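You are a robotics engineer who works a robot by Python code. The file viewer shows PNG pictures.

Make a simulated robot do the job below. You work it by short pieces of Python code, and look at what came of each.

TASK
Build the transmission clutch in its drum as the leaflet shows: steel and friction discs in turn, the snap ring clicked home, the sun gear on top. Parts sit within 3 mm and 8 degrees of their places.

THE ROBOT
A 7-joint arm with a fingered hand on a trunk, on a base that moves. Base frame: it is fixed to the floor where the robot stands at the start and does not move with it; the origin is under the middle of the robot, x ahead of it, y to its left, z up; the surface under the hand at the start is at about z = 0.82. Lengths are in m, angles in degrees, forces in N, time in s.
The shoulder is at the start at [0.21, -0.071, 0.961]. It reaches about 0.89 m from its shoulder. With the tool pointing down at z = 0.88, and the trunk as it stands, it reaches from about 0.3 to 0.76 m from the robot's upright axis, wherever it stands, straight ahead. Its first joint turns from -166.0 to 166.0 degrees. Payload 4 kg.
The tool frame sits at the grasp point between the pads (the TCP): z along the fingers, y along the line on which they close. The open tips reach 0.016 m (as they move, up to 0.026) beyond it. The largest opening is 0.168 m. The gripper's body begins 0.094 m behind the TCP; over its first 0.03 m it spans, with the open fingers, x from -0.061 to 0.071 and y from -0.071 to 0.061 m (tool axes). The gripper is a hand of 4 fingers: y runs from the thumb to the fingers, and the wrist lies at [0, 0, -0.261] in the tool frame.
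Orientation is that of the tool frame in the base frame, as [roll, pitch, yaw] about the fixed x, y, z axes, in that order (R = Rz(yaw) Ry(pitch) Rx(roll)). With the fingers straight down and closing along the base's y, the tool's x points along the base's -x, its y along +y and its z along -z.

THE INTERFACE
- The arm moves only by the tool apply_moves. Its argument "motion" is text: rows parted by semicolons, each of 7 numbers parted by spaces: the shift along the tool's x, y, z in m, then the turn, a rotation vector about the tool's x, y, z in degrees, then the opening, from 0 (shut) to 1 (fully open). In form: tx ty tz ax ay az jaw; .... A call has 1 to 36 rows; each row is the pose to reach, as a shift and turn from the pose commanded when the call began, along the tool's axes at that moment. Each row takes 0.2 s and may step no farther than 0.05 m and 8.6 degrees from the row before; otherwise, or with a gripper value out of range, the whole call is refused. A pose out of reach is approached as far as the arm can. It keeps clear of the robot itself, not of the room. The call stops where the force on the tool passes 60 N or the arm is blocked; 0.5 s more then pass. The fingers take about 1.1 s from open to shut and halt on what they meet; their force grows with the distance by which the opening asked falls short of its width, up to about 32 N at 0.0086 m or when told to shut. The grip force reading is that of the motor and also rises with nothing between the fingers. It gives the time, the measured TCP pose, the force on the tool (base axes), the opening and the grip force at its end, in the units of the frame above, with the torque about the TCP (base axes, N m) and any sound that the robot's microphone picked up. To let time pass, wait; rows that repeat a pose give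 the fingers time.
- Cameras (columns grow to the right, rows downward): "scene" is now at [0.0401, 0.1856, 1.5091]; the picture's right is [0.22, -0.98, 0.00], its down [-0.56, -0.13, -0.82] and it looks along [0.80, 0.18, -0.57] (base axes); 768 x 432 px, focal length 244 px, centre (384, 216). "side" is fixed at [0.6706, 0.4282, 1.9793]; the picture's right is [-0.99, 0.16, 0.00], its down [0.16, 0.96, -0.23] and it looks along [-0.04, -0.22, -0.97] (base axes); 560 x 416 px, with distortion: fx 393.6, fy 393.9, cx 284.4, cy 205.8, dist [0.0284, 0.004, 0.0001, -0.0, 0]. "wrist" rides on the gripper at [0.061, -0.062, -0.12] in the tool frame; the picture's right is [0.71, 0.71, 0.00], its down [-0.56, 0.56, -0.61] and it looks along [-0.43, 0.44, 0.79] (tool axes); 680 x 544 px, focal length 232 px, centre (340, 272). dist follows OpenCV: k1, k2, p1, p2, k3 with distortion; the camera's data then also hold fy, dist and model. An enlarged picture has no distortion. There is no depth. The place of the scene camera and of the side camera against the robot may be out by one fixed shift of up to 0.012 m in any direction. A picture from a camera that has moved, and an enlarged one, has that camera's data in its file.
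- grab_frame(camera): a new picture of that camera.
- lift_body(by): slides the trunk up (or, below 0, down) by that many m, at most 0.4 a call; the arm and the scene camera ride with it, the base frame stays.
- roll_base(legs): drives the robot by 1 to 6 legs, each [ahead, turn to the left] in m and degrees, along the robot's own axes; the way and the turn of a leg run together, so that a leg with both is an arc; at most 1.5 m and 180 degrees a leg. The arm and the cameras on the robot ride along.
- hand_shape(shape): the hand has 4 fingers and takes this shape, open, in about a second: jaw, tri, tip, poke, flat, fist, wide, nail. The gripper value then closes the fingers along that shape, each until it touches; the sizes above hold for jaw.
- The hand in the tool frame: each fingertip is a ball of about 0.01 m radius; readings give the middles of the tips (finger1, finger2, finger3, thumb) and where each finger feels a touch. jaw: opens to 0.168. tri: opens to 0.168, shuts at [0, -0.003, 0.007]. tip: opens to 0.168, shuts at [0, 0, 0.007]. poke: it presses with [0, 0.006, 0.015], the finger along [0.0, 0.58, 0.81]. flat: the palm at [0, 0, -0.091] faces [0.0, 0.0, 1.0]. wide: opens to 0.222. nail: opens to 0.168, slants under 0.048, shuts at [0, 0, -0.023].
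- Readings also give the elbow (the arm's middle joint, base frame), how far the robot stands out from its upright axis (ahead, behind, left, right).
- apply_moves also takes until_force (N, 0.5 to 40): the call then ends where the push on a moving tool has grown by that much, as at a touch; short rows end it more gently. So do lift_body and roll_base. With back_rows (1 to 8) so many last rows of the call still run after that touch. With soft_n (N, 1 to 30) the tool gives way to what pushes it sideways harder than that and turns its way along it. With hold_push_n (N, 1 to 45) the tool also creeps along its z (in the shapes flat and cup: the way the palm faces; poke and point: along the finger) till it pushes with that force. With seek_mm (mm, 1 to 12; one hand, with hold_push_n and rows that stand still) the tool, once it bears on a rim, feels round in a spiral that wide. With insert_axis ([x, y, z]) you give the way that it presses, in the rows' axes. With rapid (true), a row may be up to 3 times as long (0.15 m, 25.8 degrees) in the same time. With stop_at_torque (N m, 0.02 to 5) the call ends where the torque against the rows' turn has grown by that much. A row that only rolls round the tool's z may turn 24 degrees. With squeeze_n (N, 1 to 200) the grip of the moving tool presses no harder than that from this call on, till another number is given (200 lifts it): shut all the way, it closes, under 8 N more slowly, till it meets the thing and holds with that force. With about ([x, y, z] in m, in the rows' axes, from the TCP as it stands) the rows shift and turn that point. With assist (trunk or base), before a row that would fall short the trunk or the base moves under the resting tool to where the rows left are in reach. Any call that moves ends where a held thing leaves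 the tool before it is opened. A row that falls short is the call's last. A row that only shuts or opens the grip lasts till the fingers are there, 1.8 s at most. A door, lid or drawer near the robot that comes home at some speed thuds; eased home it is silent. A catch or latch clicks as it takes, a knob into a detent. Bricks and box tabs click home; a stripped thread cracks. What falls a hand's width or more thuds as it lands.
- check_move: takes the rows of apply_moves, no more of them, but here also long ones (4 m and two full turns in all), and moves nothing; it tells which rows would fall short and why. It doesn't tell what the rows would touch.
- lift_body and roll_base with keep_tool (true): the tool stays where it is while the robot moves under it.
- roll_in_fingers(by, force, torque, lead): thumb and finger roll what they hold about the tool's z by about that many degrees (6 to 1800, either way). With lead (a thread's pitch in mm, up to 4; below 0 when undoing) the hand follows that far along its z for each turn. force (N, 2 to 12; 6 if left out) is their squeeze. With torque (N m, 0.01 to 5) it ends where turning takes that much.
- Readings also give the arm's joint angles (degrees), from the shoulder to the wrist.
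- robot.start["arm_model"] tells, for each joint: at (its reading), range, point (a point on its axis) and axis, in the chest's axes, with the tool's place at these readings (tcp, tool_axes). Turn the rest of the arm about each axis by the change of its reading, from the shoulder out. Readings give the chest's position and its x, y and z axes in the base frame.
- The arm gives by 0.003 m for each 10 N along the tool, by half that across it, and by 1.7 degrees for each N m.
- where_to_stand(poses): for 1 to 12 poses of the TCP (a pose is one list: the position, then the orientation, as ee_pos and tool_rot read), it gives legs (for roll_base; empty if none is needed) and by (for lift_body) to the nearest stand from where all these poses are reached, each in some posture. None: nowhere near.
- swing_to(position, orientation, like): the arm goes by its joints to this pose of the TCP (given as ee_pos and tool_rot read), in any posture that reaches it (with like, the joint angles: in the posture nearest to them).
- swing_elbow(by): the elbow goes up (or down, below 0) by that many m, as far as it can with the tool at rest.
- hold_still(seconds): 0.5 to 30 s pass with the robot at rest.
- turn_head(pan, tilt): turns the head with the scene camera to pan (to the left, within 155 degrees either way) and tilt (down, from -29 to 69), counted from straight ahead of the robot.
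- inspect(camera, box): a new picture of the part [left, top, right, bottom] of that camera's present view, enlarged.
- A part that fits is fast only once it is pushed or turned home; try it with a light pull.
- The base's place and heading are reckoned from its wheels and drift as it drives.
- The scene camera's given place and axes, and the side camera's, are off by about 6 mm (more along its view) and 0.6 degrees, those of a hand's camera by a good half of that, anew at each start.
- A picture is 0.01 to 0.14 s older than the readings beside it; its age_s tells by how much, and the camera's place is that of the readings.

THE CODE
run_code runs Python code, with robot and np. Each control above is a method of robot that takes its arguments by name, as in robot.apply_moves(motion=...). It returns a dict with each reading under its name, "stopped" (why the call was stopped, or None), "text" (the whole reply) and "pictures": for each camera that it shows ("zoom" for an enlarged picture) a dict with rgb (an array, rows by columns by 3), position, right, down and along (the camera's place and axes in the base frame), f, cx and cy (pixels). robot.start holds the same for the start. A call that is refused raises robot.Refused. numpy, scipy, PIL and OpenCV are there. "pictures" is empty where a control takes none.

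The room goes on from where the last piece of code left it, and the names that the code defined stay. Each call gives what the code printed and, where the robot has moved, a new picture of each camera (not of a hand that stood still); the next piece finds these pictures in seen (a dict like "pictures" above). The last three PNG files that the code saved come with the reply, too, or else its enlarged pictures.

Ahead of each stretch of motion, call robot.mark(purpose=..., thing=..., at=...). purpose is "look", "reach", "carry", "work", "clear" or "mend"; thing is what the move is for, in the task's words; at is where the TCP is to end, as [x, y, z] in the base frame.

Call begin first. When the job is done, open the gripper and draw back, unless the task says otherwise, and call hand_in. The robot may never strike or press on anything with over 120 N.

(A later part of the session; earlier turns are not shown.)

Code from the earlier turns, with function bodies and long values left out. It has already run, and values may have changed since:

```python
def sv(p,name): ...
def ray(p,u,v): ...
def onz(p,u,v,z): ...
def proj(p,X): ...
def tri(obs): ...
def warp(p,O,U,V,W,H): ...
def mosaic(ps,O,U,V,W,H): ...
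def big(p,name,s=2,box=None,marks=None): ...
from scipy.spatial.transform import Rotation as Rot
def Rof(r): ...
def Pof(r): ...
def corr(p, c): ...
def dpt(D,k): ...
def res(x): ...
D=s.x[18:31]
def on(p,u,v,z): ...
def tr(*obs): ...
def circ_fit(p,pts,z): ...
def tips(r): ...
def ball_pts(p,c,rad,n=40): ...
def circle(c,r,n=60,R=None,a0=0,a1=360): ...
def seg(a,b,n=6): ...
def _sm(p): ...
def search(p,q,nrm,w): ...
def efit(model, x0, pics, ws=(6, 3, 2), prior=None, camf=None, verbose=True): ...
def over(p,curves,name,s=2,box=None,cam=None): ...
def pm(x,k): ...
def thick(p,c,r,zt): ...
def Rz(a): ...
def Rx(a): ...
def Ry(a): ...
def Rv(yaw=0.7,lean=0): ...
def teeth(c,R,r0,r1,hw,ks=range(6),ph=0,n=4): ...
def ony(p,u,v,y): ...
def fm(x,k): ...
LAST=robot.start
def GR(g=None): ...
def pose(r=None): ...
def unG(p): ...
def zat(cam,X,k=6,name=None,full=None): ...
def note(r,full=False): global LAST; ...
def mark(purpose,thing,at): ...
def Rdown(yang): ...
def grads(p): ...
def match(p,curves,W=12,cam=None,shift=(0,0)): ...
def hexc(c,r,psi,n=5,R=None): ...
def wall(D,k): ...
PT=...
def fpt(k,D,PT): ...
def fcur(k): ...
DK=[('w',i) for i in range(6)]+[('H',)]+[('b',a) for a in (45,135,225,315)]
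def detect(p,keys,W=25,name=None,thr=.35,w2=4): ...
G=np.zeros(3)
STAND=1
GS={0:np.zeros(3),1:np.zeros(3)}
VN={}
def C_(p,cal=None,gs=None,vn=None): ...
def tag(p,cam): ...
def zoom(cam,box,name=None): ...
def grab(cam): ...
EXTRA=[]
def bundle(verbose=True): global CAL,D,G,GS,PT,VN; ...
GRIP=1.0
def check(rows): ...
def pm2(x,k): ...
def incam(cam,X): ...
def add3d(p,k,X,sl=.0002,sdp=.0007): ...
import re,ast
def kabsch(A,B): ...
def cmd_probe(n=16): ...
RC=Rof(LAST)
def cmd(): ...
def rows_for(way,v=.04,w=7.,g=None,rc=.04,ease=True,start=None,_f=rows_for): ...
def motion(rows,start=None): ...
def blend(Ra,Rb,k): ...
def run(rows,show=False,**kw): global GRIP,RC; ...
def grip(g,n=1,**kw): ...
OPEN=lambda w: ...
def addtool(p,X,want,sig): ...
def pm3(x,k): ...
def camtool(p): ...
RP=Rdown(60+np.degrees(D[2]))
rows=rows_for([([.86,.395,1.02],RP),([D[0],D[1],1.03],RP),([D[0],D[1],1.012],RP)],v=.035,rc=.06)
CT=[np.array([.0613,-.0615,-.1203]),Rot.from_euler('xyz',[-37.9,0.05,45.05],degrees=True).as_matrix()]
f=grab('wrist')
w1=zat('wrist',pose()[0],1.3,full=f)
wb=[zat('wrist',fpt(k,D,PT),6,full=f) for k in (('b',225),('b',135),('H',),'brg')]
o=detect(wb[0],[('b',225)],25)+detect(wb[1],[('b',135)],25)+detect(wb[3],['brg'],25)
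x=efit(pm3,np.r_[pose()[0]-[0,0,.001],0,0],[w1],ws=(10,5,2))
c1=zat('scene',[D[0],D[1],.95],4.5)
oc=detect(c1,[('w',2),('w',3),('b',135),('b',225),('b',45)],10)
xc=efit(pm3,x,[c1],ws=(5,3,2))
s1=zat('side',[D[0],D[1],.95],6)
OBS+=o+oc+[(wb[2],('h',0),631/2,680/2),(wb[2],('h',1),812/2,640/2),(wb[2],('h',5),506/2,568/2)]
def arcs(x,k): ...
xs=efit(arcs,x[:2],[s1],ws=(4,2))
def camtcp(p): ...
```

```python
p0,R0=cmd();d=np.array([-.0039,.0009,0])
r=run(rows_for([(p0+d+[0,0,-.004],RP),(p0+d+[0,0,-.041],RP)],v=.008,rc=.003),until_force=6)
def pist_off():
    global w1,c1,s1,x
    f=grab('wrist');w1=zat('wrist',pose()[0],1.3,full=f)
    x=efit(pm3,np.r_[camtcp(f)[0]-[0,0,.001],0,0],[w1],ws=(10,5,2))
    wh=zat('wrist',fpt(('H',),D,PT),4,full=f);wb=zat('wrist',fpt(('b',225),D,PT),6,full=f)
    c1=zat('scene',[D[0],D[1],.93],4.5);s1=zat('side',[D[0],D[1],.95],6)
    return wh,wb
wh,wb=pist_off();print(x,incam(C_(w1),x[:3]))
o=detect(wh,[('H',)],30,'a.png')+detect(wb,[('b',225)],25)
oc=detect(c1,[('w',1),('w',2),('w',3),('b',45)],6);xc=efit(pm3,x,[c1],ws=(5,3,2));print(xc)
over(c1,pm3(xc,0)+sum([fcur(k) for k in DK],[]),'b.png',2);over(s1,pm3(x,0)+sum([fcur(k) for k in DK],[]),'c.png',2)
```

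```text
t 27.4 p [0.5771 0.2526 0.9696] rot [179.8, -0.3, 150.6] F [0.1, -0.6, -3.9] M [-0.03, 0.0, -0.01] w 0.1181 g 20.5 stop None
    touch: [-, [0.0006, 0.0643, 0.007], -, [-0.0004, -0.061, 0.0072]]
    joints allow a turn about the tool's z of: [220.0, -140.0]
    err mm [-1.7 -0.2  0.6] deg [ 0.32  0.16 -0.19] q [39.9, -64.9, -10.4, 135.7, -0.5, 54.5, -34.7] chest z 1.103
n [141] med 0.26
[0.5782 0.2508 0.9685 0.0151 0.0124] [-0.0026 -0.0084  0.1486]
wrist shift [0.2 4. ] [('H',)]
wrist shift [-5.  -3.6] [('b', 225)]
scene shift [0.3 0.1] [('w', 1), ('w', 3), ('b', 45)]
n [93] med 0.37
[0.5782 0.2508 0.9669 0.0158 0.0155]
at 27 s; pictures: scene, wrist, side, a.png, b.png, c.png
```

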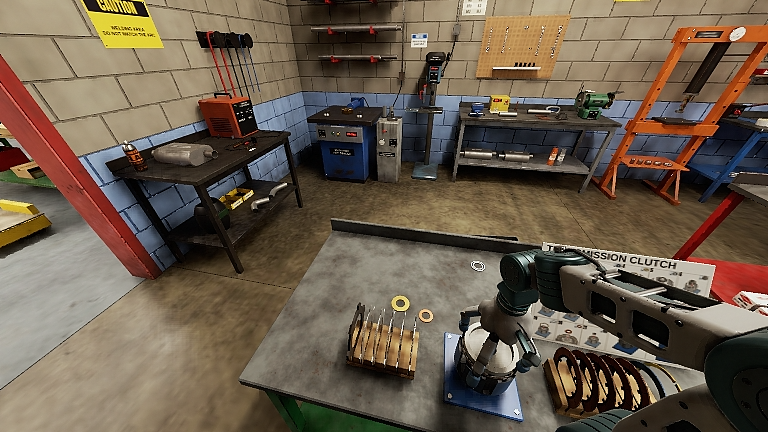

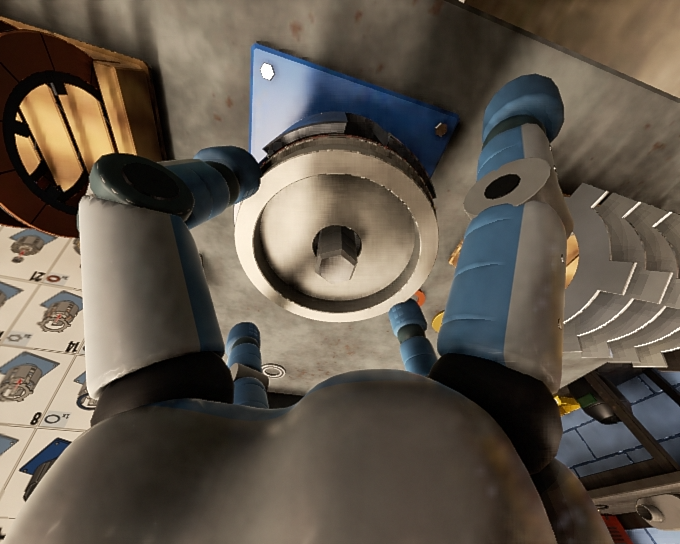

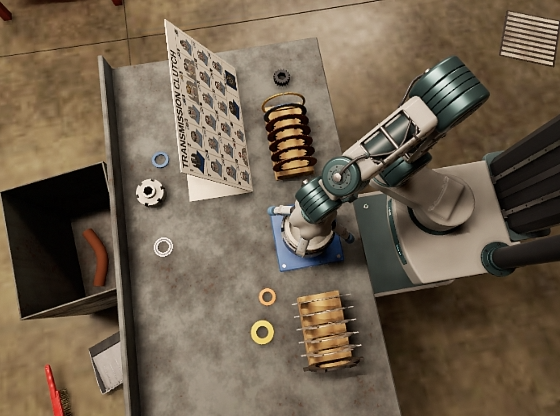

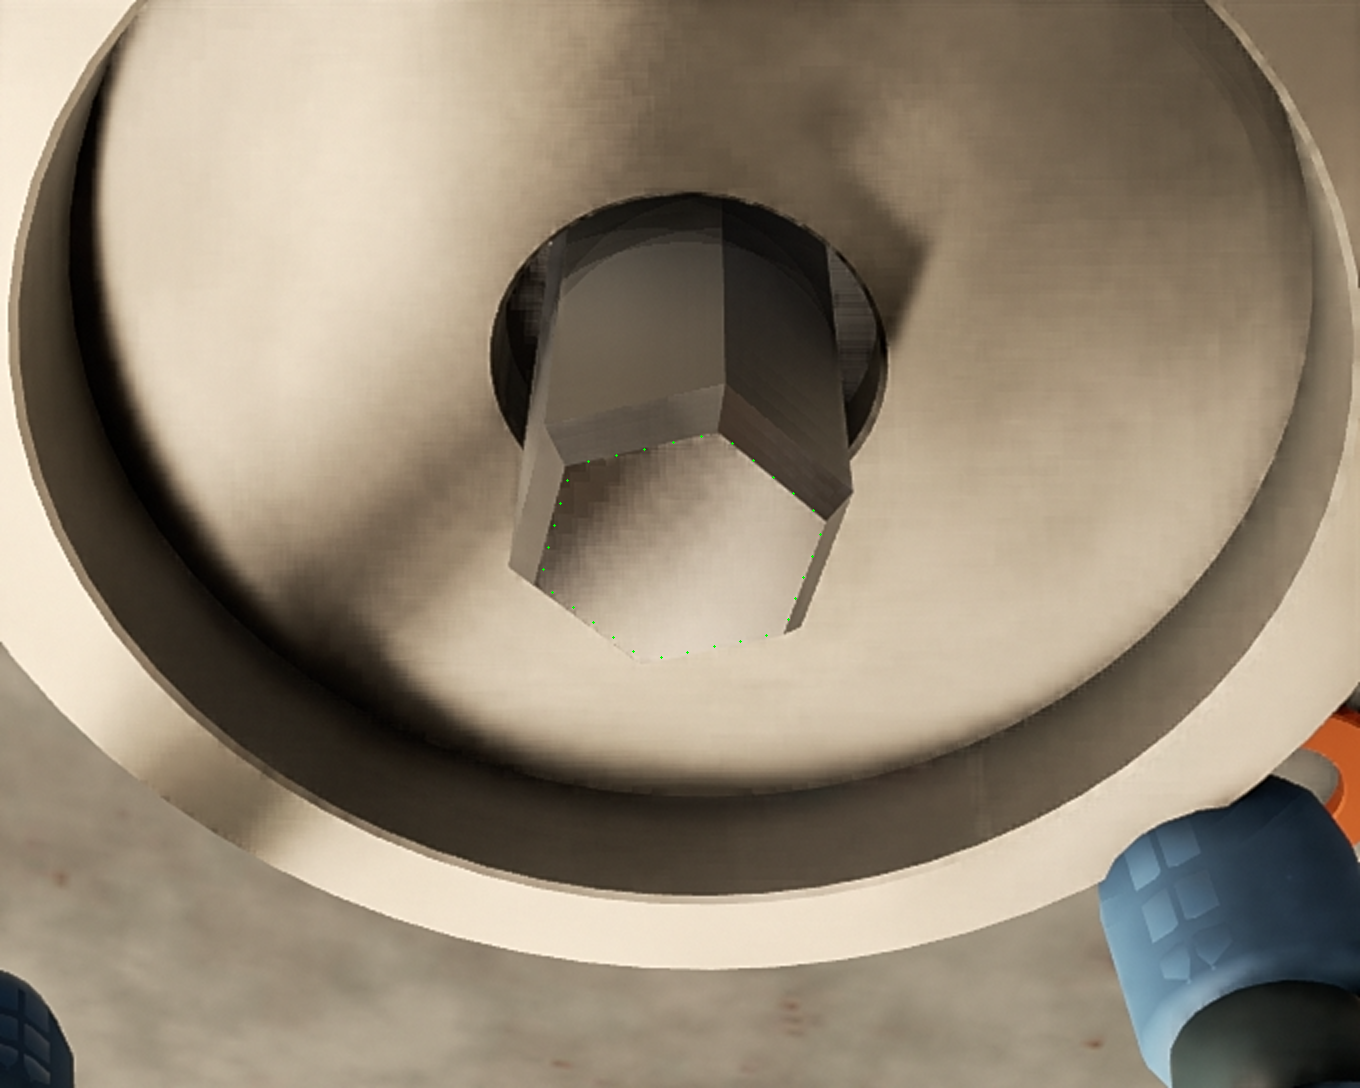

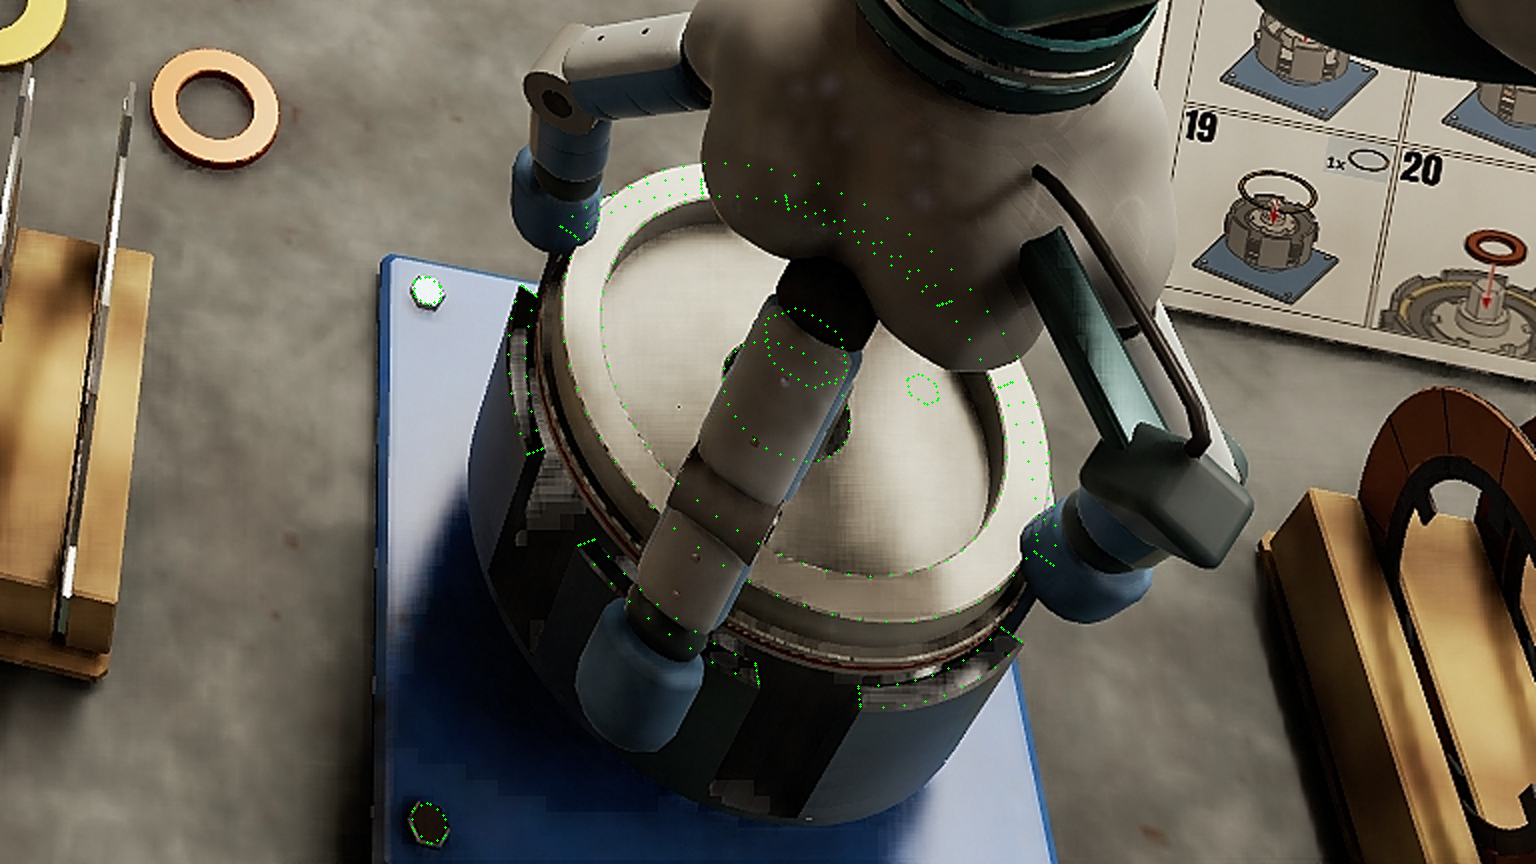

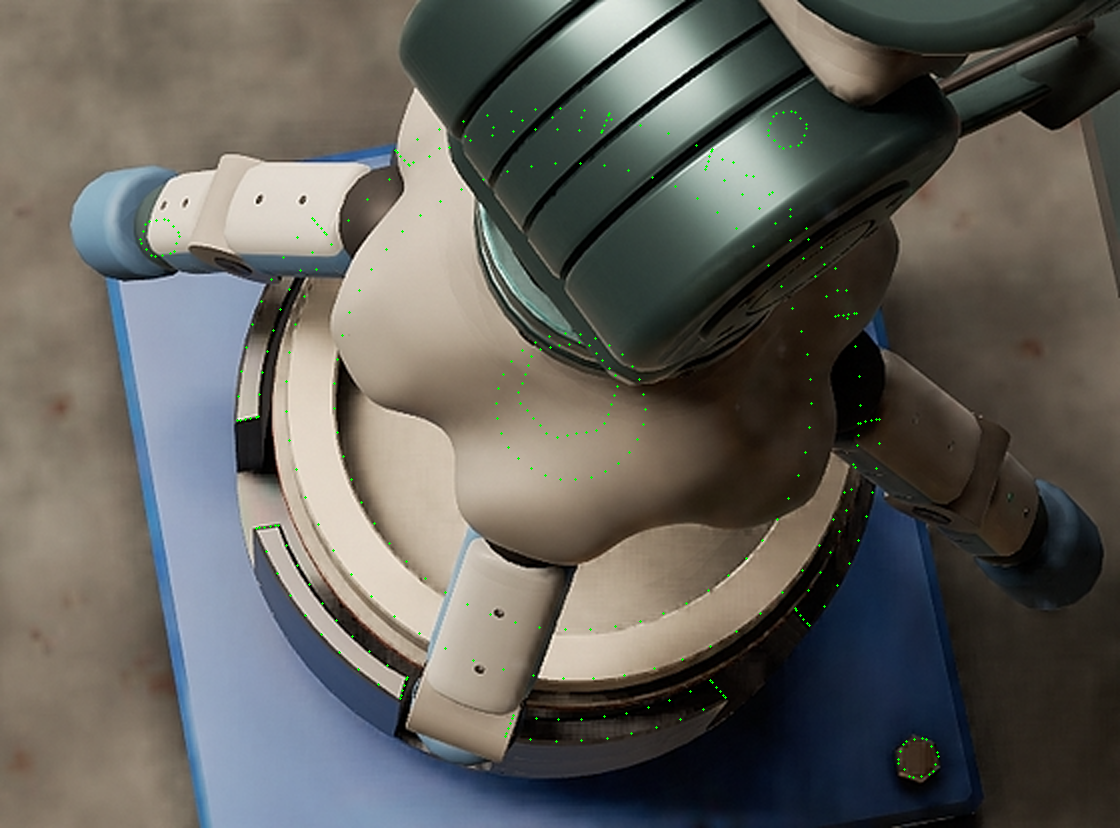

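```python
OBS+=o[1:]+oc+[(wh,('h',k),u/2,v/2) for k,(u,v) in enumerate([(641,663),(786,632),(826,520),(719,432),(565,466),(536,586)])]
PT['p2']=x[:3].copy();add3d(w1,'p2',x[:3]);OBS.append((c1,'p2',*proj(C_(c1),xc[:3])))
def arcs(y,k):
    R=Rx(1.5)@Ry(1.4);c=np.r_[y[:2],x[2]-.0008]
    return [circle(c,r,14,R,a,b) for r in (.0631,.0524) for a,b in ((-15,40),(85,165))]
xs=efit(arcs,x[:2],[s1],ws=(4,2));print(xs);OBS.append((s1,'p2',*proj(C_(s1),np.r_[xs,x[2]-.0008])))
bundle()
n=Rx(1.5)@Ry(1.4)@[0,0,1];off=(PT['p2']-.018*n)[:2]-D[:2];print('off',off*1000,'gap',PT['p2'][2]-.021-D[8])
```

```text
n [50] med 0.31
[0.5785 0.2511]
rms 0.74
[[-0.0015 -0.0018  0.0012  0.0039 -0.0011  0.0009]
 [ 0.0031 -0.0017 -0.0013  0.012  -0.0024  0.0045]
 [ 0.0014  0.0018  0.0015 -0.0047  0.0025 -0.0015]]
sd wrist [0.0007 0.0014 0.0018 0.0009 0.0013 0.0014]
D [0.5795 0.2512 0.0131 0.0729 0.0673 0.1724 0.1867 0.8731 0.94   0.9774 0.0115 0.1135 0.8364] sd zt 0.0021785809635979894
{'or': array([0.7198, 0.4099, 0.828 ]), 'ye': array([0.7479, 0.5023, 0.8282]), 'brg': array([0.9985, 0.22  , 0.8279]), 'pis': array([0.9011, 0.3709, 0.8451]), 'blue': array([ 0.9825, -0.0495,  0.832 ]), 'TL': array([0.8689, 0.0964, 1.0879]), 'BR': array([ 0.7097, -0.3195,  0.8298]), 'sun': array([ 0.569 , -0.2653,  0.8429]), 'p1': array([0.5837, 0.2501, 1.0072]), 'p2': array([0.5782, 0.2508, 0.9675])}
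{0: array([0., 0., 0.]), 1: array([-0.0022, -0.0002,  0.0037])}
off [-1.7884  0.1295] gap 0.006431982730334185
at 27 s; pictures: none, as the robot has not moved
```

```python
p0,R0=cmd();d=np.array([.0016,-.0001,0])
rows=[(p0+d+[0,0,-.002],R0,0.)]+[(p0+d+[0,0,-z],R0,0.) for z in np.arange(.005,.0755,.005)]
r=run(rows,until_force=6,show=True)
c1=zat('scene',[D[0],D[1],.92],4.5,'b.png');s1=zat('side',[D[0],D[1],.95],6,'c.png')
```

```text
t 29.3 p [0.5783 0.2517 0.9519] rot [179.8, -0.3, 150.6] F [0.6, -2.0, -4.2] M [-0.06, -0.01, 0.02] w 0.1181 g 20.1 stop stopped in row 7: the force on the tool changed by as much as was asked; the commanded pose now lies on the row's line, as far along as the tool got
    touch: [-, [0.0002, 0.0637, 0.0063], -, [0.0005, -0.0607, 0.0056]]
    joints allow a turn about the tool's z of: [210.0, -140.0]
    stopped in row 7: the force on the tool changed by as much as was asked; the commanded pose now lies on the row's line, as far along as the tool got
    err mm [-0.3 -0.6 57.3] deg [ 0.16  0.08 -0.1 ] q [39.6, -64.5, -8.1, 137.5, -0.4, 50.5, -34.9] chest z 1.1029
    tips [[0.1055, -0.0003, 0.0021], [0.0006, 0.0699, 0.0074], [-0.1047, 0.0004, 0.0018], [-0.0004, -0.0669, 0.0063]]
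at 29 s; pictures: scene, wrist, side, b.png, c.png
```

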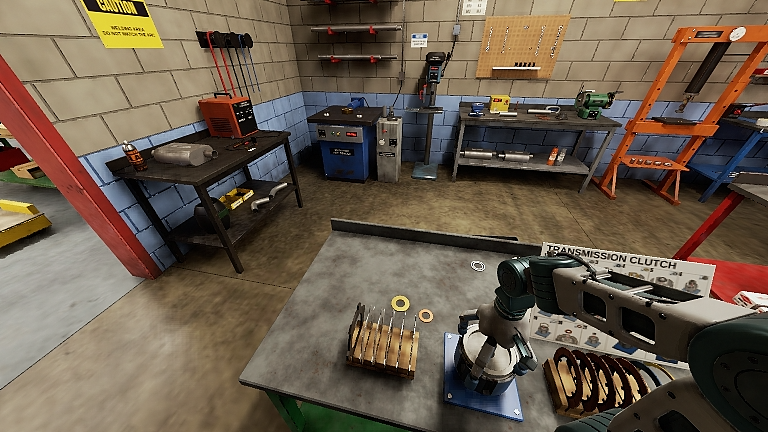

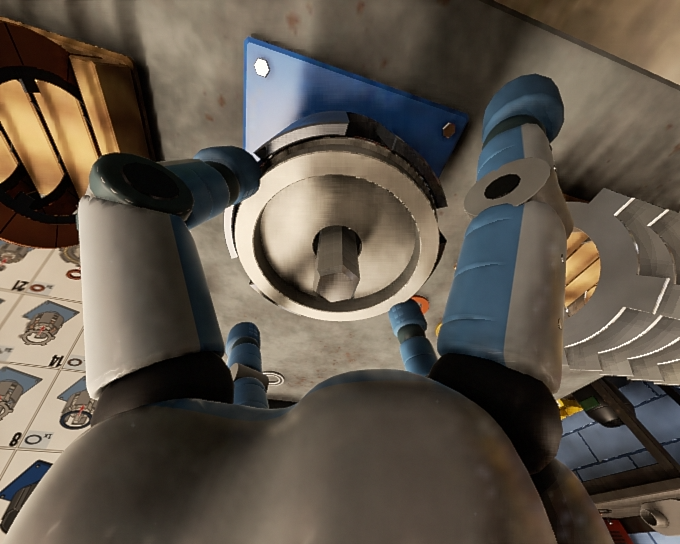

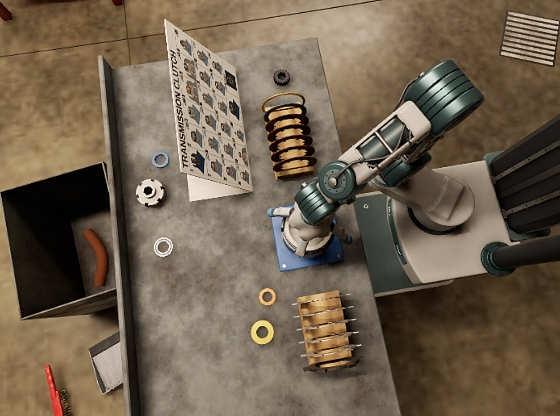

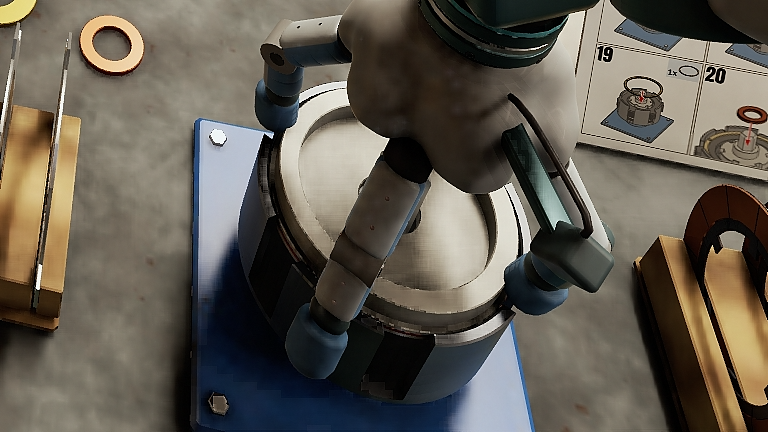

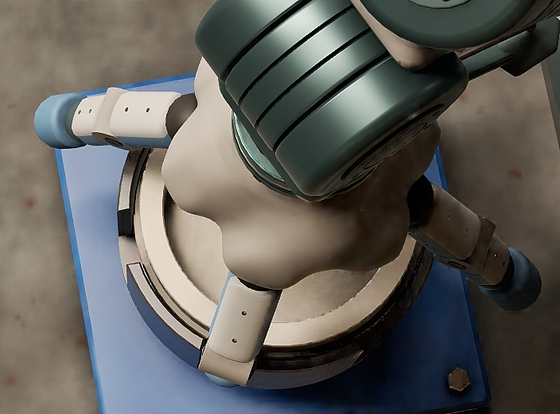

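```python
f=grab('wrist');P_,R_=camtcp(f);tp=P_+np.array(LAST['fingertips'])@R_.T
w1=zat('wrist',P_,1.3,full=f);x=efit(pm3,np.r_[P_-[0,0,.001],0,0],[w1],ws=(10,5,2));print(x,incam(C_(w1),x[:3]),P_)
a=zat('wrist',tp[3],4,full=f);b=zat('wrist',tp[1],6,full=f)
W6=sum([wall(D,k) for k in range(6)],[])
big(a,'a.png',2,None,[proj(C_(a),c) for c in W6]+[ball_pts(a,tp[3],.009)]);big(b,'b.png',2,None,[proj(C_(b),c) for c in W6]+[ball_pts(b,tp[1],.009)])
c1=zat('scene',[D[0],D[1],.94],6);big(c1,'c.png',2,None,[proj(C_(c1),c) for c in W6]+[ball_pts(c1,t,.009) for t in tp])
for t in tp[[1,3]]: print(np.degrees(np.arctan2(t[1]-D[1],t[0]-D[0])),np.hypot(t[1]-D[1],t[0]-D[0]),t[2])
```

```text
n [138] med 0.3
[0.5792 0.2523 0.9518 0.0215 0.0256] [-0.0027 -0.0082  0.1485] [0.5781 0.2532 0.9534]
62.95129388722554 0.07104458405466188 0.9463864143114926
-120.93316234256334 0.06584131275679371 0.946826103840731
at 29 s; pictures: a.png, b.png, c.png
```

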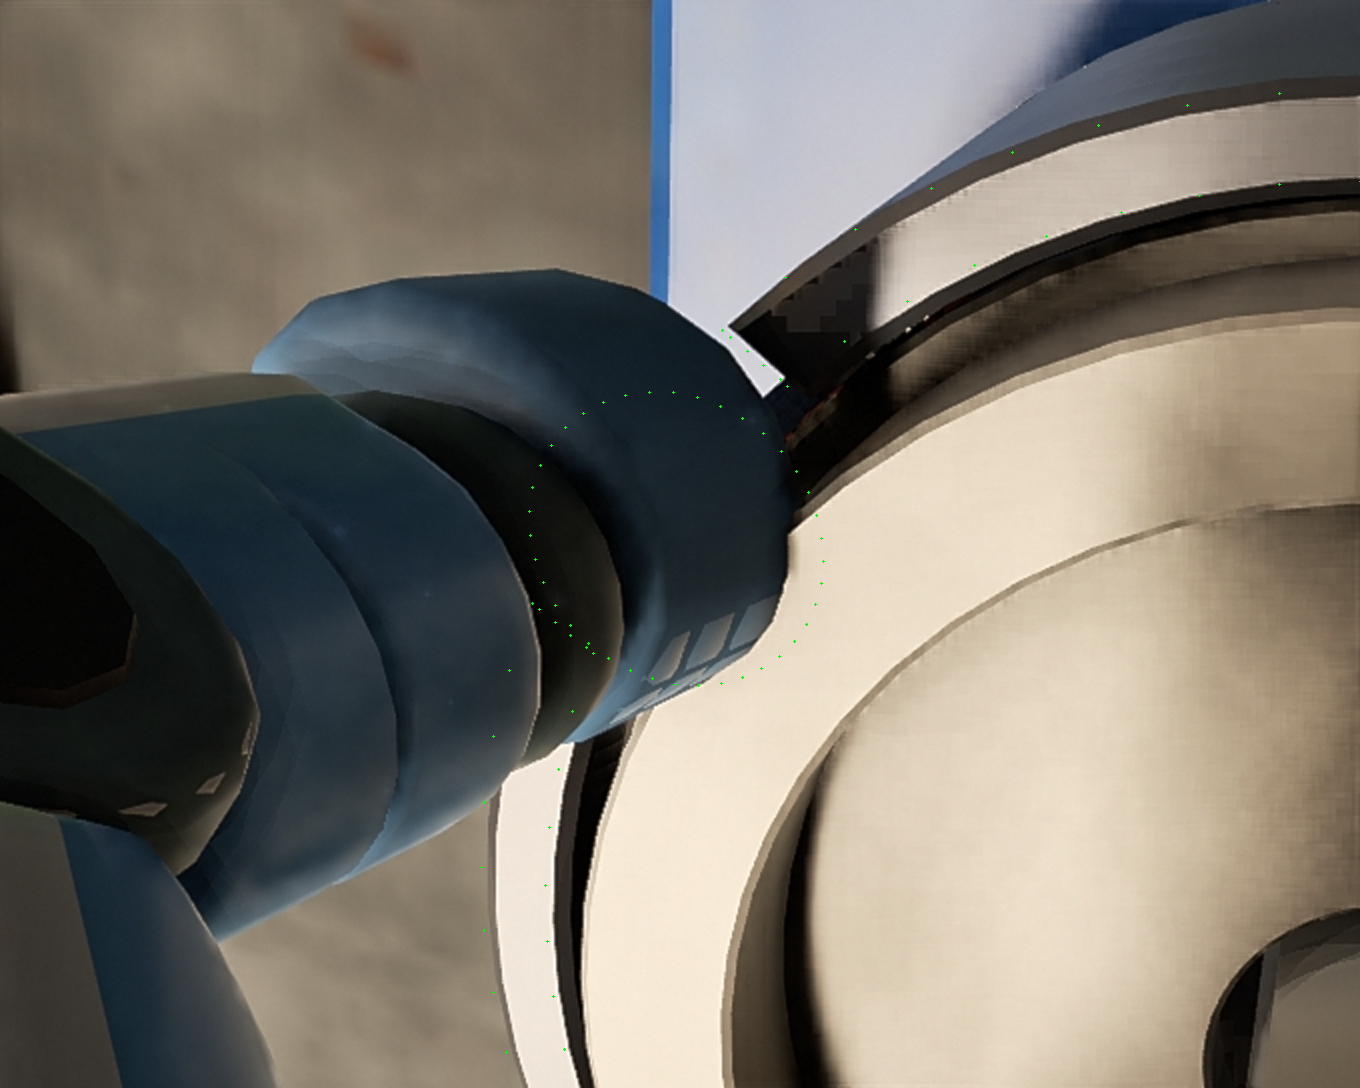

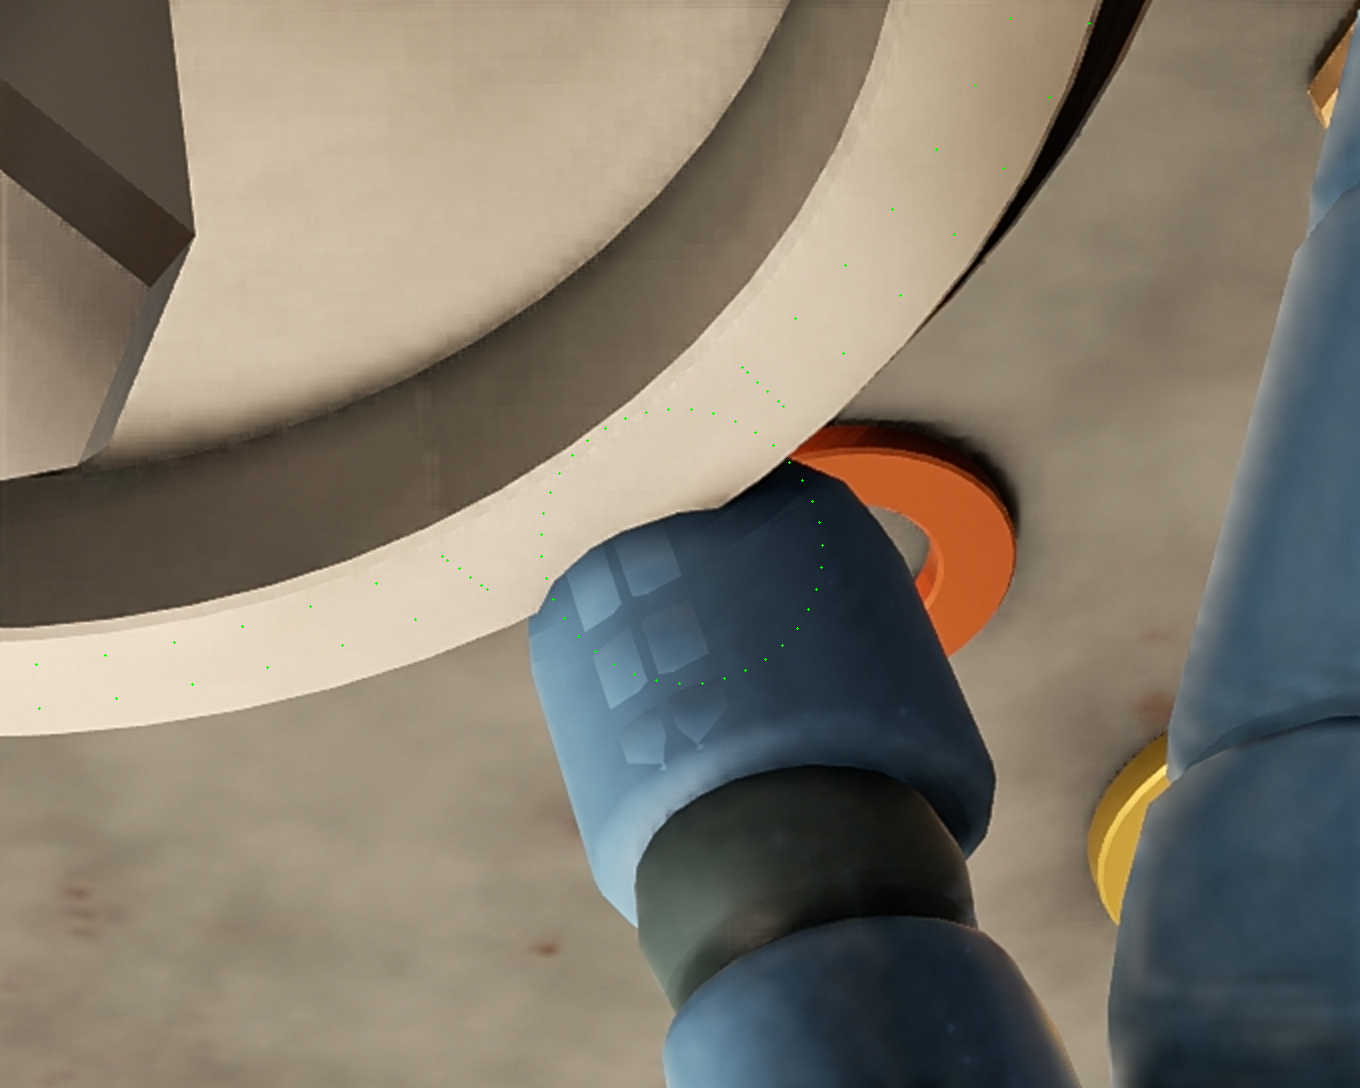

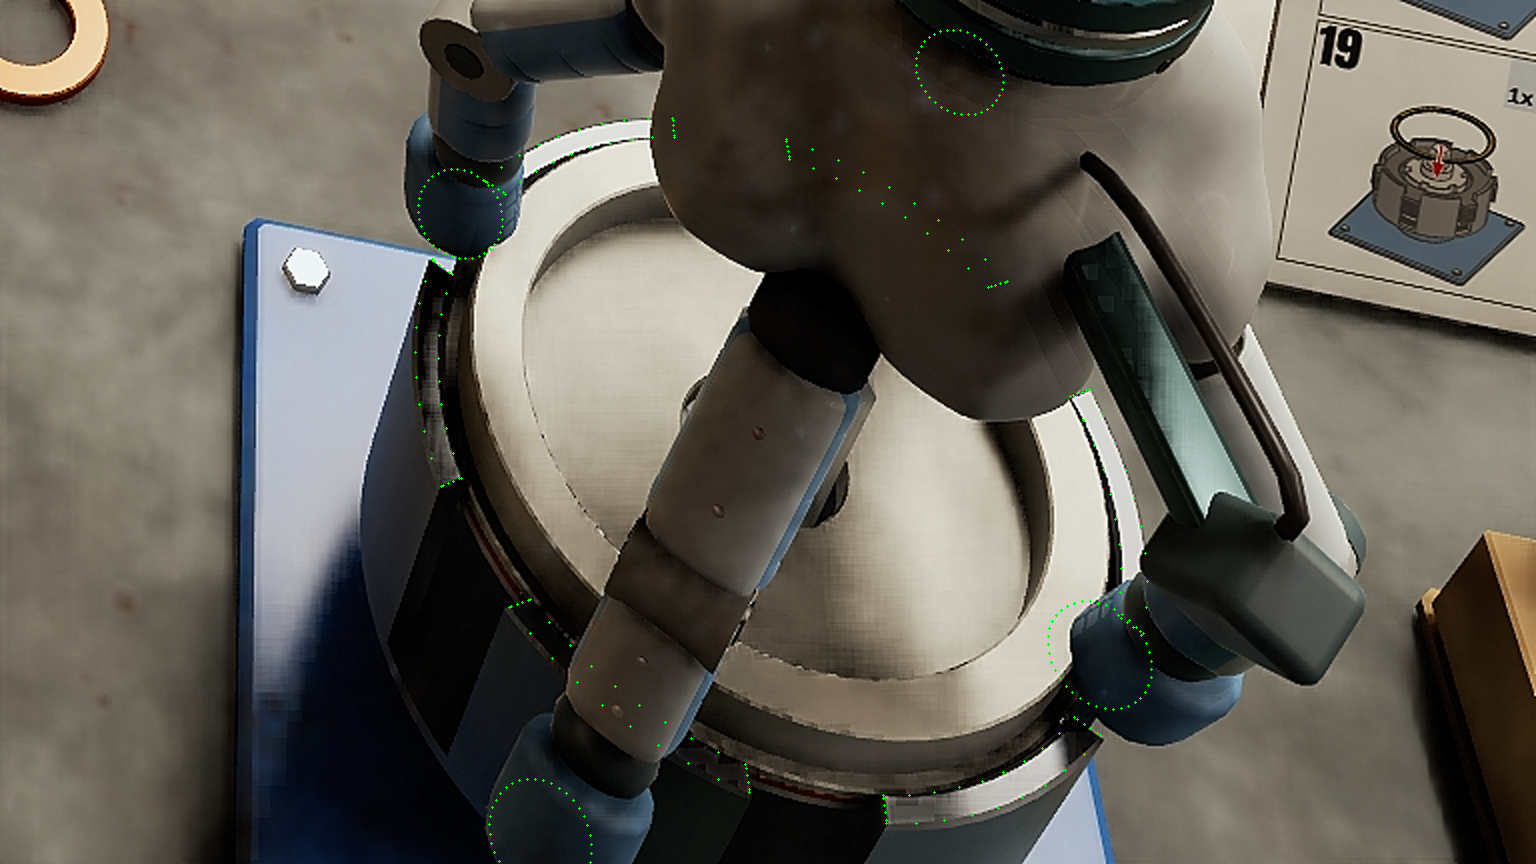

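```python
p0,R0=cmd();d=np.array([.0011,-.0015,0])
rows=[(p0+d,R0,0.)]+[(p0+d+[0,0,-z],R0,0.) for z in np.arange(.004,.0585,.0045)]
r=run(rows,until_force=8,show=True)
c1=zat('scene',[D[0],D[1],.92],4.5,'b.png');s1=zat('side',[D[0],D[1],.95],6,'c.png')
```

```text
t 32.9 p [0.5782 0.2512 0.8989] rot [179.7, -0.2, 150.6] F [-0.3, 0.0, -1.5] M [-0.01, -0.04, -0.03] w 0.1178 g 20.0 stop stopped in row 14: the force on the tool changed by as much as was asked; the commanded pose now lies on the row's line, as far along as the tool got
    touch: [[0.0722, 0.0013, -0.0377], [0.0, 0.0643, 0.0069], [-0.0735, 0.0009, -0.0392], [0.0002, -0.061, 0.0056]]
    joints allow a turn about the tool's z of: [210.0, -140.0]
    stopped in row 14: the force on the tool changed by as much as was asked; the commanded pose now lies on the row's line, as far along as the tool got
    err mm [-1.2  1.   5. ] deg [ 0.04 -0.14 -0.  ] q [46.0, -72.3, 4.2, 137.7, -0.3, 38.0, -33.6] chest z 1.1032
    tips [[0.099, -0.0003, 0.0039], [0.0001, 0.072, 0.0074], [-0.1014, -0.0004, 0.003], [-0.0004, -0.0669, 0.0063]]
at 33 s; pictures: scene, wrist, side, b.png, c.png
```

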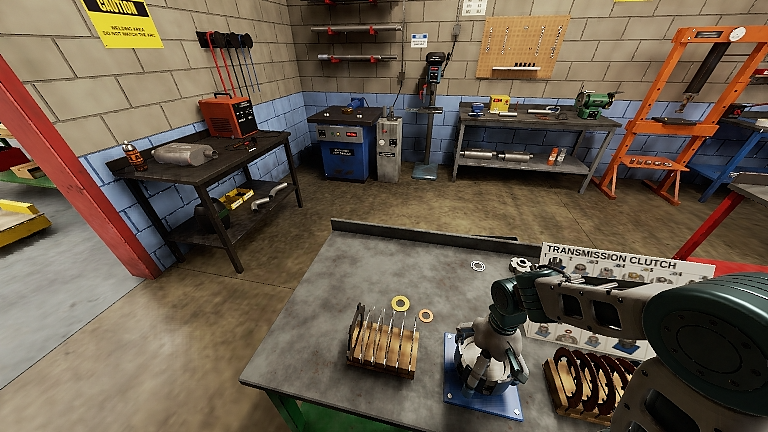

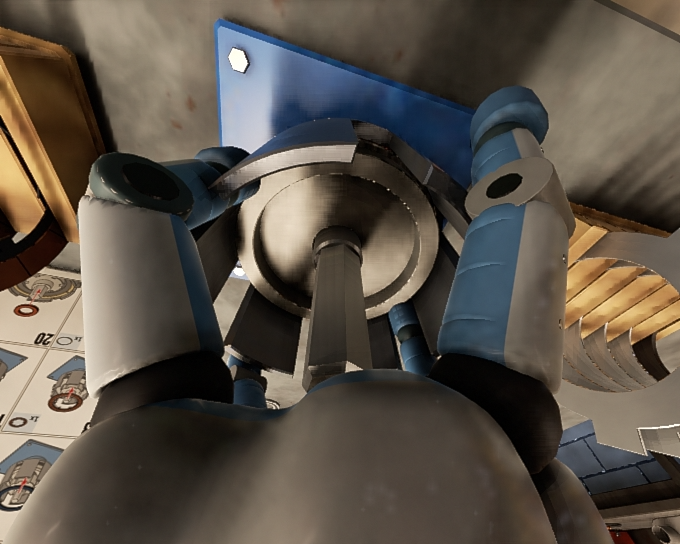

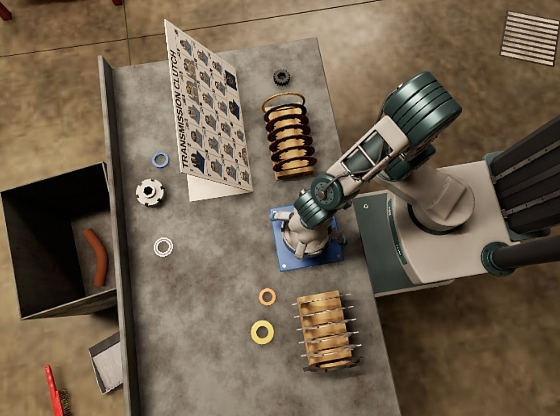

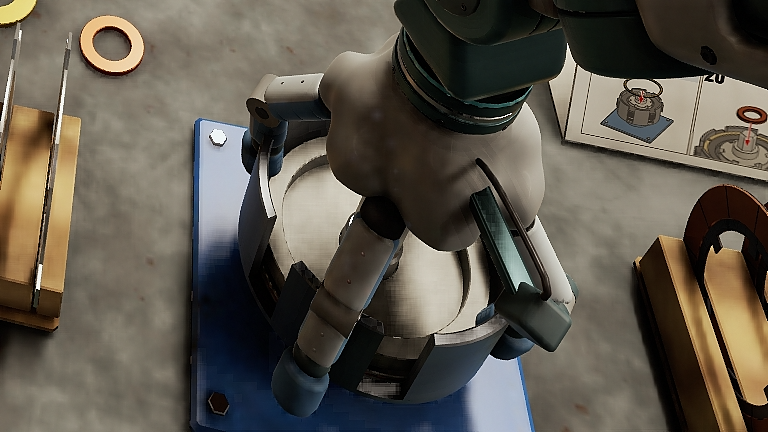

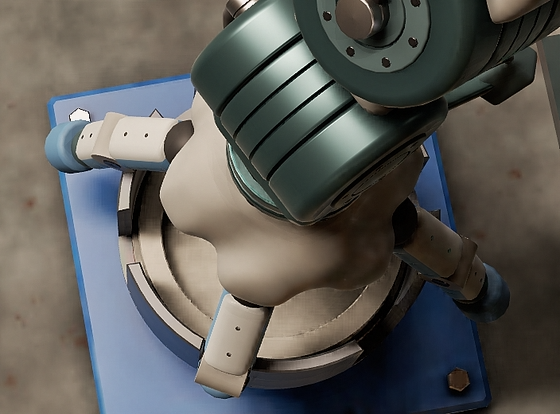

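```python
EXTRA.append(lambda cal,d,pt,gs,vn:(d[8]-.9385)/.001)
mark('clear','piston',[D[0],D[1],1.02])
r=grip(1.0)
p0,R0=cmd()
r=run(rows_for([(p0+[0,0,.125],R0)],v=.025,g=1.0),show=True)
f=grab('wrist');w1=zat('wrist',[D[0],D[1],.92],1.8,full=f);o=detect(w1,DK[:7]+[('b',225)],10)
x=efit(pm3,[D[0],D[1],D[7]+.021,0,0],[w1],ws=(6,3,2));print(x,D[:2],D[7])
over(w1,pm3(x,0),'a.png',2)
```

```text
t 34.4 p [0.5802 0.2504 0.8964] rot [179.7, -0.3, 150.6] F [0.0, -0.4, -0.3] M [-0.01, 0.01, 0.0] w 0.1678 g 0.1 stop None
    mean force: [0.02, -0.02, -0.16]
    joints allow a turn about the tool's z of: [210.0, -140.0]
    err mm [ 2.  -0.8 -2.5] deg [0.05 0.09 0.  ] q [46.0, -72.2, 4.4, 137.7, -0.4, 37.7, -33.7] chest z 1.1033
    tips [[0.1238, -0.0003, -0.0125], [-0.0004, 0.0941, 0.0069], [-0.1232, 0.0003, -0.0116], [0.0005, -0.0941, 0.0072]]
t 36.2 p [0.5789 0.2514 1.0246] rot [179.7, -0.2, 150.6] F [0.1, 0.2, 0.2] M [0.0, -0.01, 0.02] w 0.1678 g 0.1 stop None
    joints allow a turn about the tool's z of: [250.0, -140.0]
    err mm [-1.3  1.   3.2] deg [-0.02 -0.04 -0.  ] q [45.1, -71.2, -12.1, 125.8, -0.7, 66.0, -33.5] chest z 1.1033
    tips [[0.1235, -0.0001, -0.0133], [-0.0004, 0.0941, 0.0069], [-0.1238, -0.0003, -0.0128], [0.0005, -0.0941, 0.0072]]
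wrist shift [-0.7 -0.5] [('w', 0), ('w', 1), ('w', 2), ('w', 3), ('w', 4), ('w', 5), ('H',), ('b', 225)]
n [133] med 0.27
[0.5793 0.2505 0.8951 0.0086 0.0009] [0.5795 0.2512] 0.8730738483435374
at 36 s; pictures: scene, wrist, side, a.png
```

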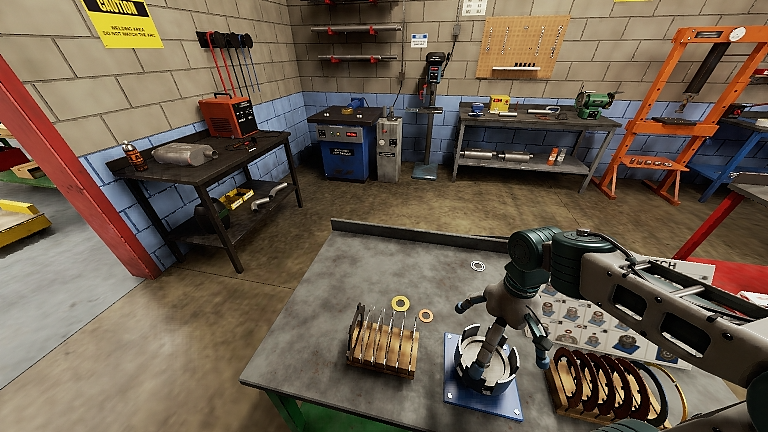

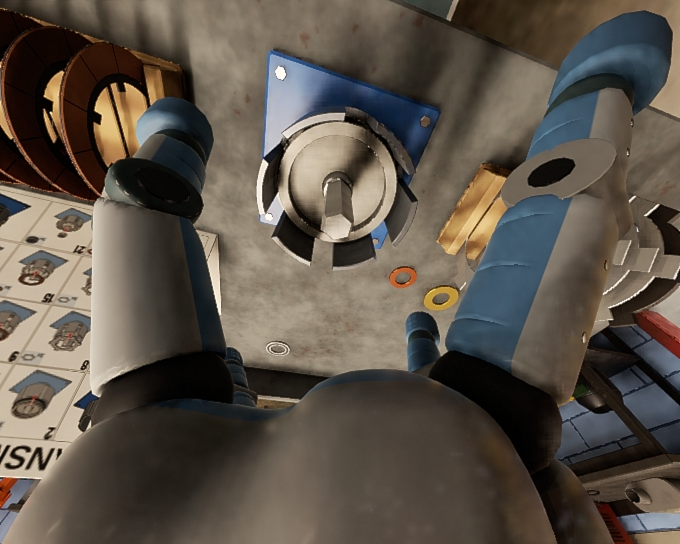

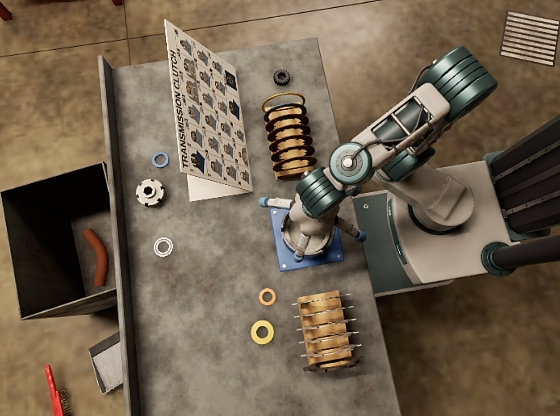

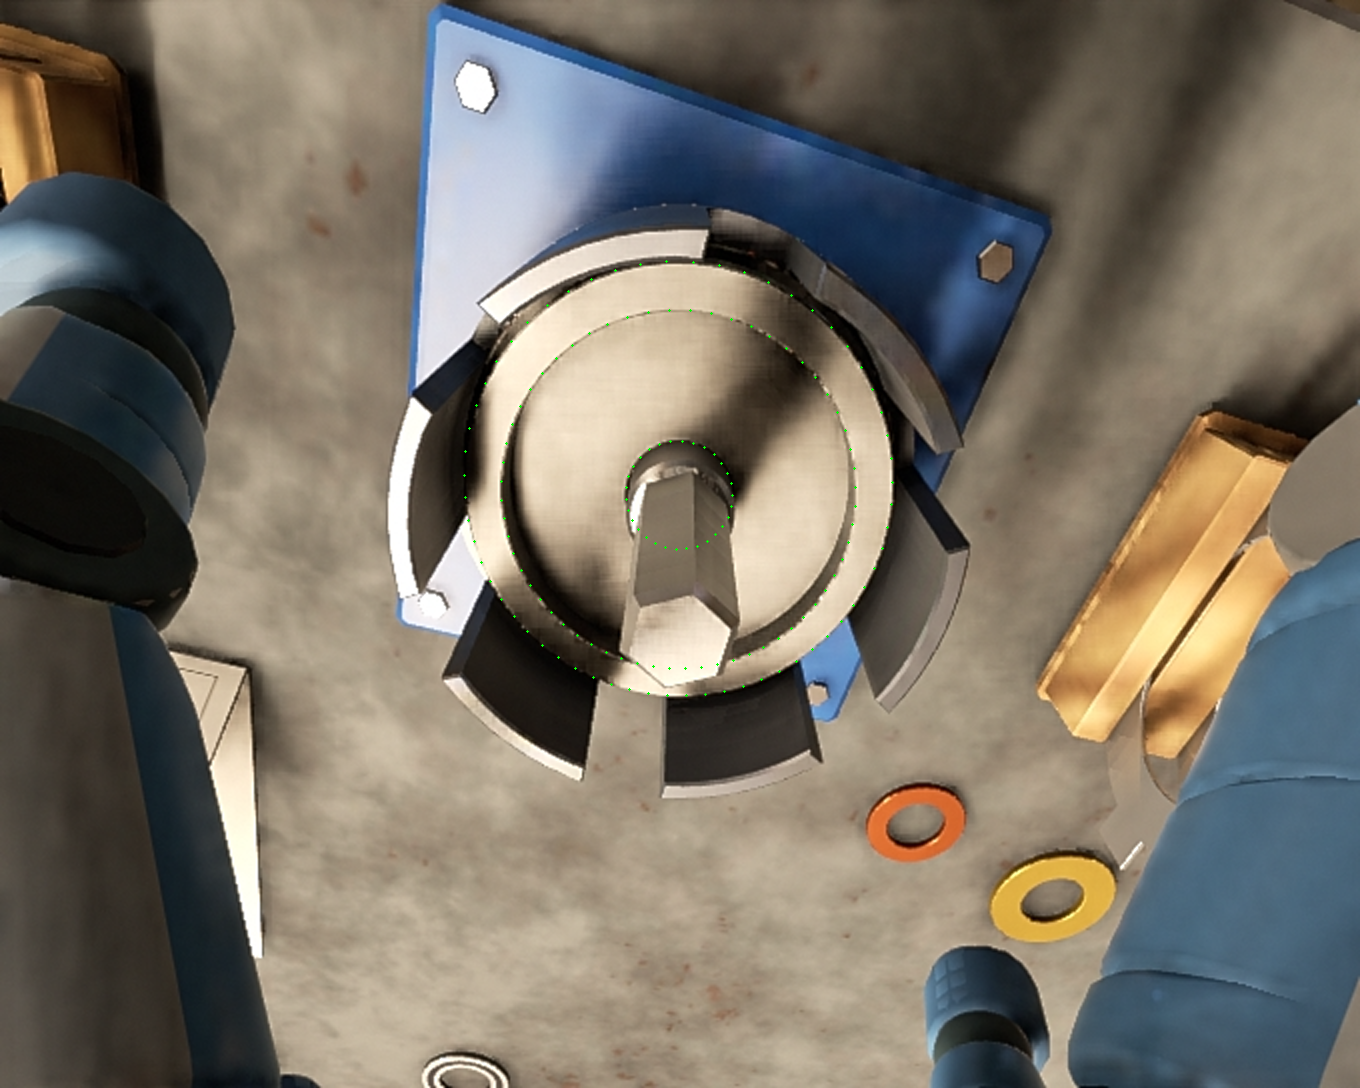

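```python
OBS+=o;f=grab('wrist')
for k in ('or','ye','brg'): OBS+=detect(zat('wrist',PT[k],6,full=f),[k],12)
bundle()
# track the commanded pose by dead reckoning, lightly corrected by the noisy readings
A_,t_=GR();pc_=camtcp(f)
CP=unG((pc_[0]+pose()[0])/2);RC=blend(RC,A_.T@pc_[1],.3)
def cmd():
    A,t=GR();return A@CP+t,A@RC
def run(rows,show=False,gain=.25,**kw):
    global GRIP,RC,CP
    st=cmd();r=robot.apply_moves(motion=motion(rows),**kw);note(r);GRIP=rows[-1][2]
    p,R=pose();A,t=GR()
    if r['stopped'] and 'row' in r['stopped']:
        m=re.search(r'row (\d+)',r['stopped']);GRIP=rows[int(m.group(1))-1][2]
        pts=[st]+[a[:2] for a in rows];best=None
        for (a,Ra),(b,Rb) in zip(pts[:-1],pts[1:]):
            d=b-a;k=float(np.clip((p-a)@d/max(d@d,1e-12),0,1));q=a+k*d;e=np.linalg.norm(q-p)
            if best is None or e<best[0]: best=(e,q,blend(Ra,Rb,k))
        CP=unG(best[1]);RC=A.T@best[2]
    elif r['stopped'] or 'hold_push_n' in kw or 'soft_n' in kw: CP=Pof(r);RC=blend(A.T@rows[-1][1],Rof(r),.5)
    else:
        CP=unG(rows[-1][0]+gain*(p-rows[-1][0]));RC=blend(A.T@rows[-1][1],Rof(r),gain)
    print('    err mm',((p-rows[-1][0])*1000).round(1),'deg',np.degrees(Rot.from_matrix(R@rows[-1][1].T).as_rotvec()).round(2),'q',r['joint angles'],'chest z',r['chest position'][2])
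    if show: print('    tips',r['fingertips'])
    return r
def drive(legs,**kw):
    global STAND,G,CP,RC
    r=robot.roll_base(legs=legs,**kw);STAND+=1;GS[STAND]=G.copy();note(r);CP=Pof(r);RC=Rof(r)
    print('    base',r['robot x, y, heading'],'q',r['joint angles']);return r
def shape(s):
    global GRIP
    r=note(robot.hand_shape(shape=s));GRIP=1.0;return r
mark('reach','blue ring',[PT['blue'][0],PT['blue'][1],.842])
p0,R0=cmd()
run(rows_for([(p0+[0,0,.11],Rdown(45))],v=.04))
shape('jaw')
drive([[-0.2,-90],[0.86,0],[0.707,90],[0.35,0],[0.314,90]])
```

```text
wrist shift [ 1.7 -0.8] ['or']
wrist shift [ 3.3 -0.6] ['ye']
wrist shift [ 1.7 -0.9] ['brg']
rms 0.74
[[-0.0013 -0.0016  0.0025  0.0039 -0.001   0.001 ]
 [ 0.003  -0.0005 -0.0008  0.0119 -0.0025  0.0045]
 [ 0.0017  0.0007  0.0026 -0.0049  0.002  -0.0015]]
sd wrist [0.0007 0.0008 0.0008 0.0009 0.0013 0.0013]
D [0.5792 0.2511 0.013  0.0729 0.0673 0.1724 0.1867 0.8718 0.9388 0.9761 0.0115 0.1135 0.8352] sd zt 0.0009085066568467017
{'or': array([0.7196, 0.4099, 0.8267]), 'ye': array([0.7476, 0.5022, 0.8271]), 'brg': array([0.9981, 0.2199, 0.8265]), 'pis': array([0.9008, 0.3709, 0.8437]), 'blue': array([ 0.9821, -0.0496,  0.8307]), 'TL': array([0.8686, 0.0964, 1.0866]), 'BR': array([ 0.7093, -0.3195,  0.8286]), 'sun': array([ 0.5686, -0.2653,  0.8416]), 'p1': array([0.5834, 0.25  , 1.0059]), 'p2': array([0.5779, 0.2508, 0.9662])}
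{0: array([0., 0., 0.]), 1: array([-0.0022, -0.0001, -0.0148])}
t 37.6 p [0.5795 0.2497 1.1315] rot [-179.8, -0.2, 135.2] F [-0.2, -0.7, 0.2] M [-0.01, 0.02, 0.01] w 0.1678 g 0.1 stop None
    joints allow a turn about the tool's z of: [270.0, -150.0]
    err mm [ 1.1 -1.4 -2.9] deg [-0.    0.28  0.19] q [40.9, -65.2, -16.2, 107.9, -2.6, 88.4, -17.9] chest z 1.1033
t 38.5 p [0.5797 0.2496 1.131 ] rot [-179.7, -0.2, 135.3] F [-0.2, -0.1, -1.3] M [-0.04, 0.03, 0.01] w 0.1677 g 0.1 stop None
t 56.4 p [ 1.0902 -0.2419  1.1314] rot [-179.8, -0.3, -133.6] F [-0.1, -0.2, 0.0] M [0.0, -0.01, -0.02] w 0.1677 g 0.0 stop None
    cut short: leg 3, 5
    base [1.1037, -0.6517, 91.9] q [41.1, -64.8, -16.1, 107.9, -4.3, 88.4, -16.8]
at 56 s; pictures: scene, wrist, side, 182_zoom.png, 183_zoom.png, 184_zoom.png
```

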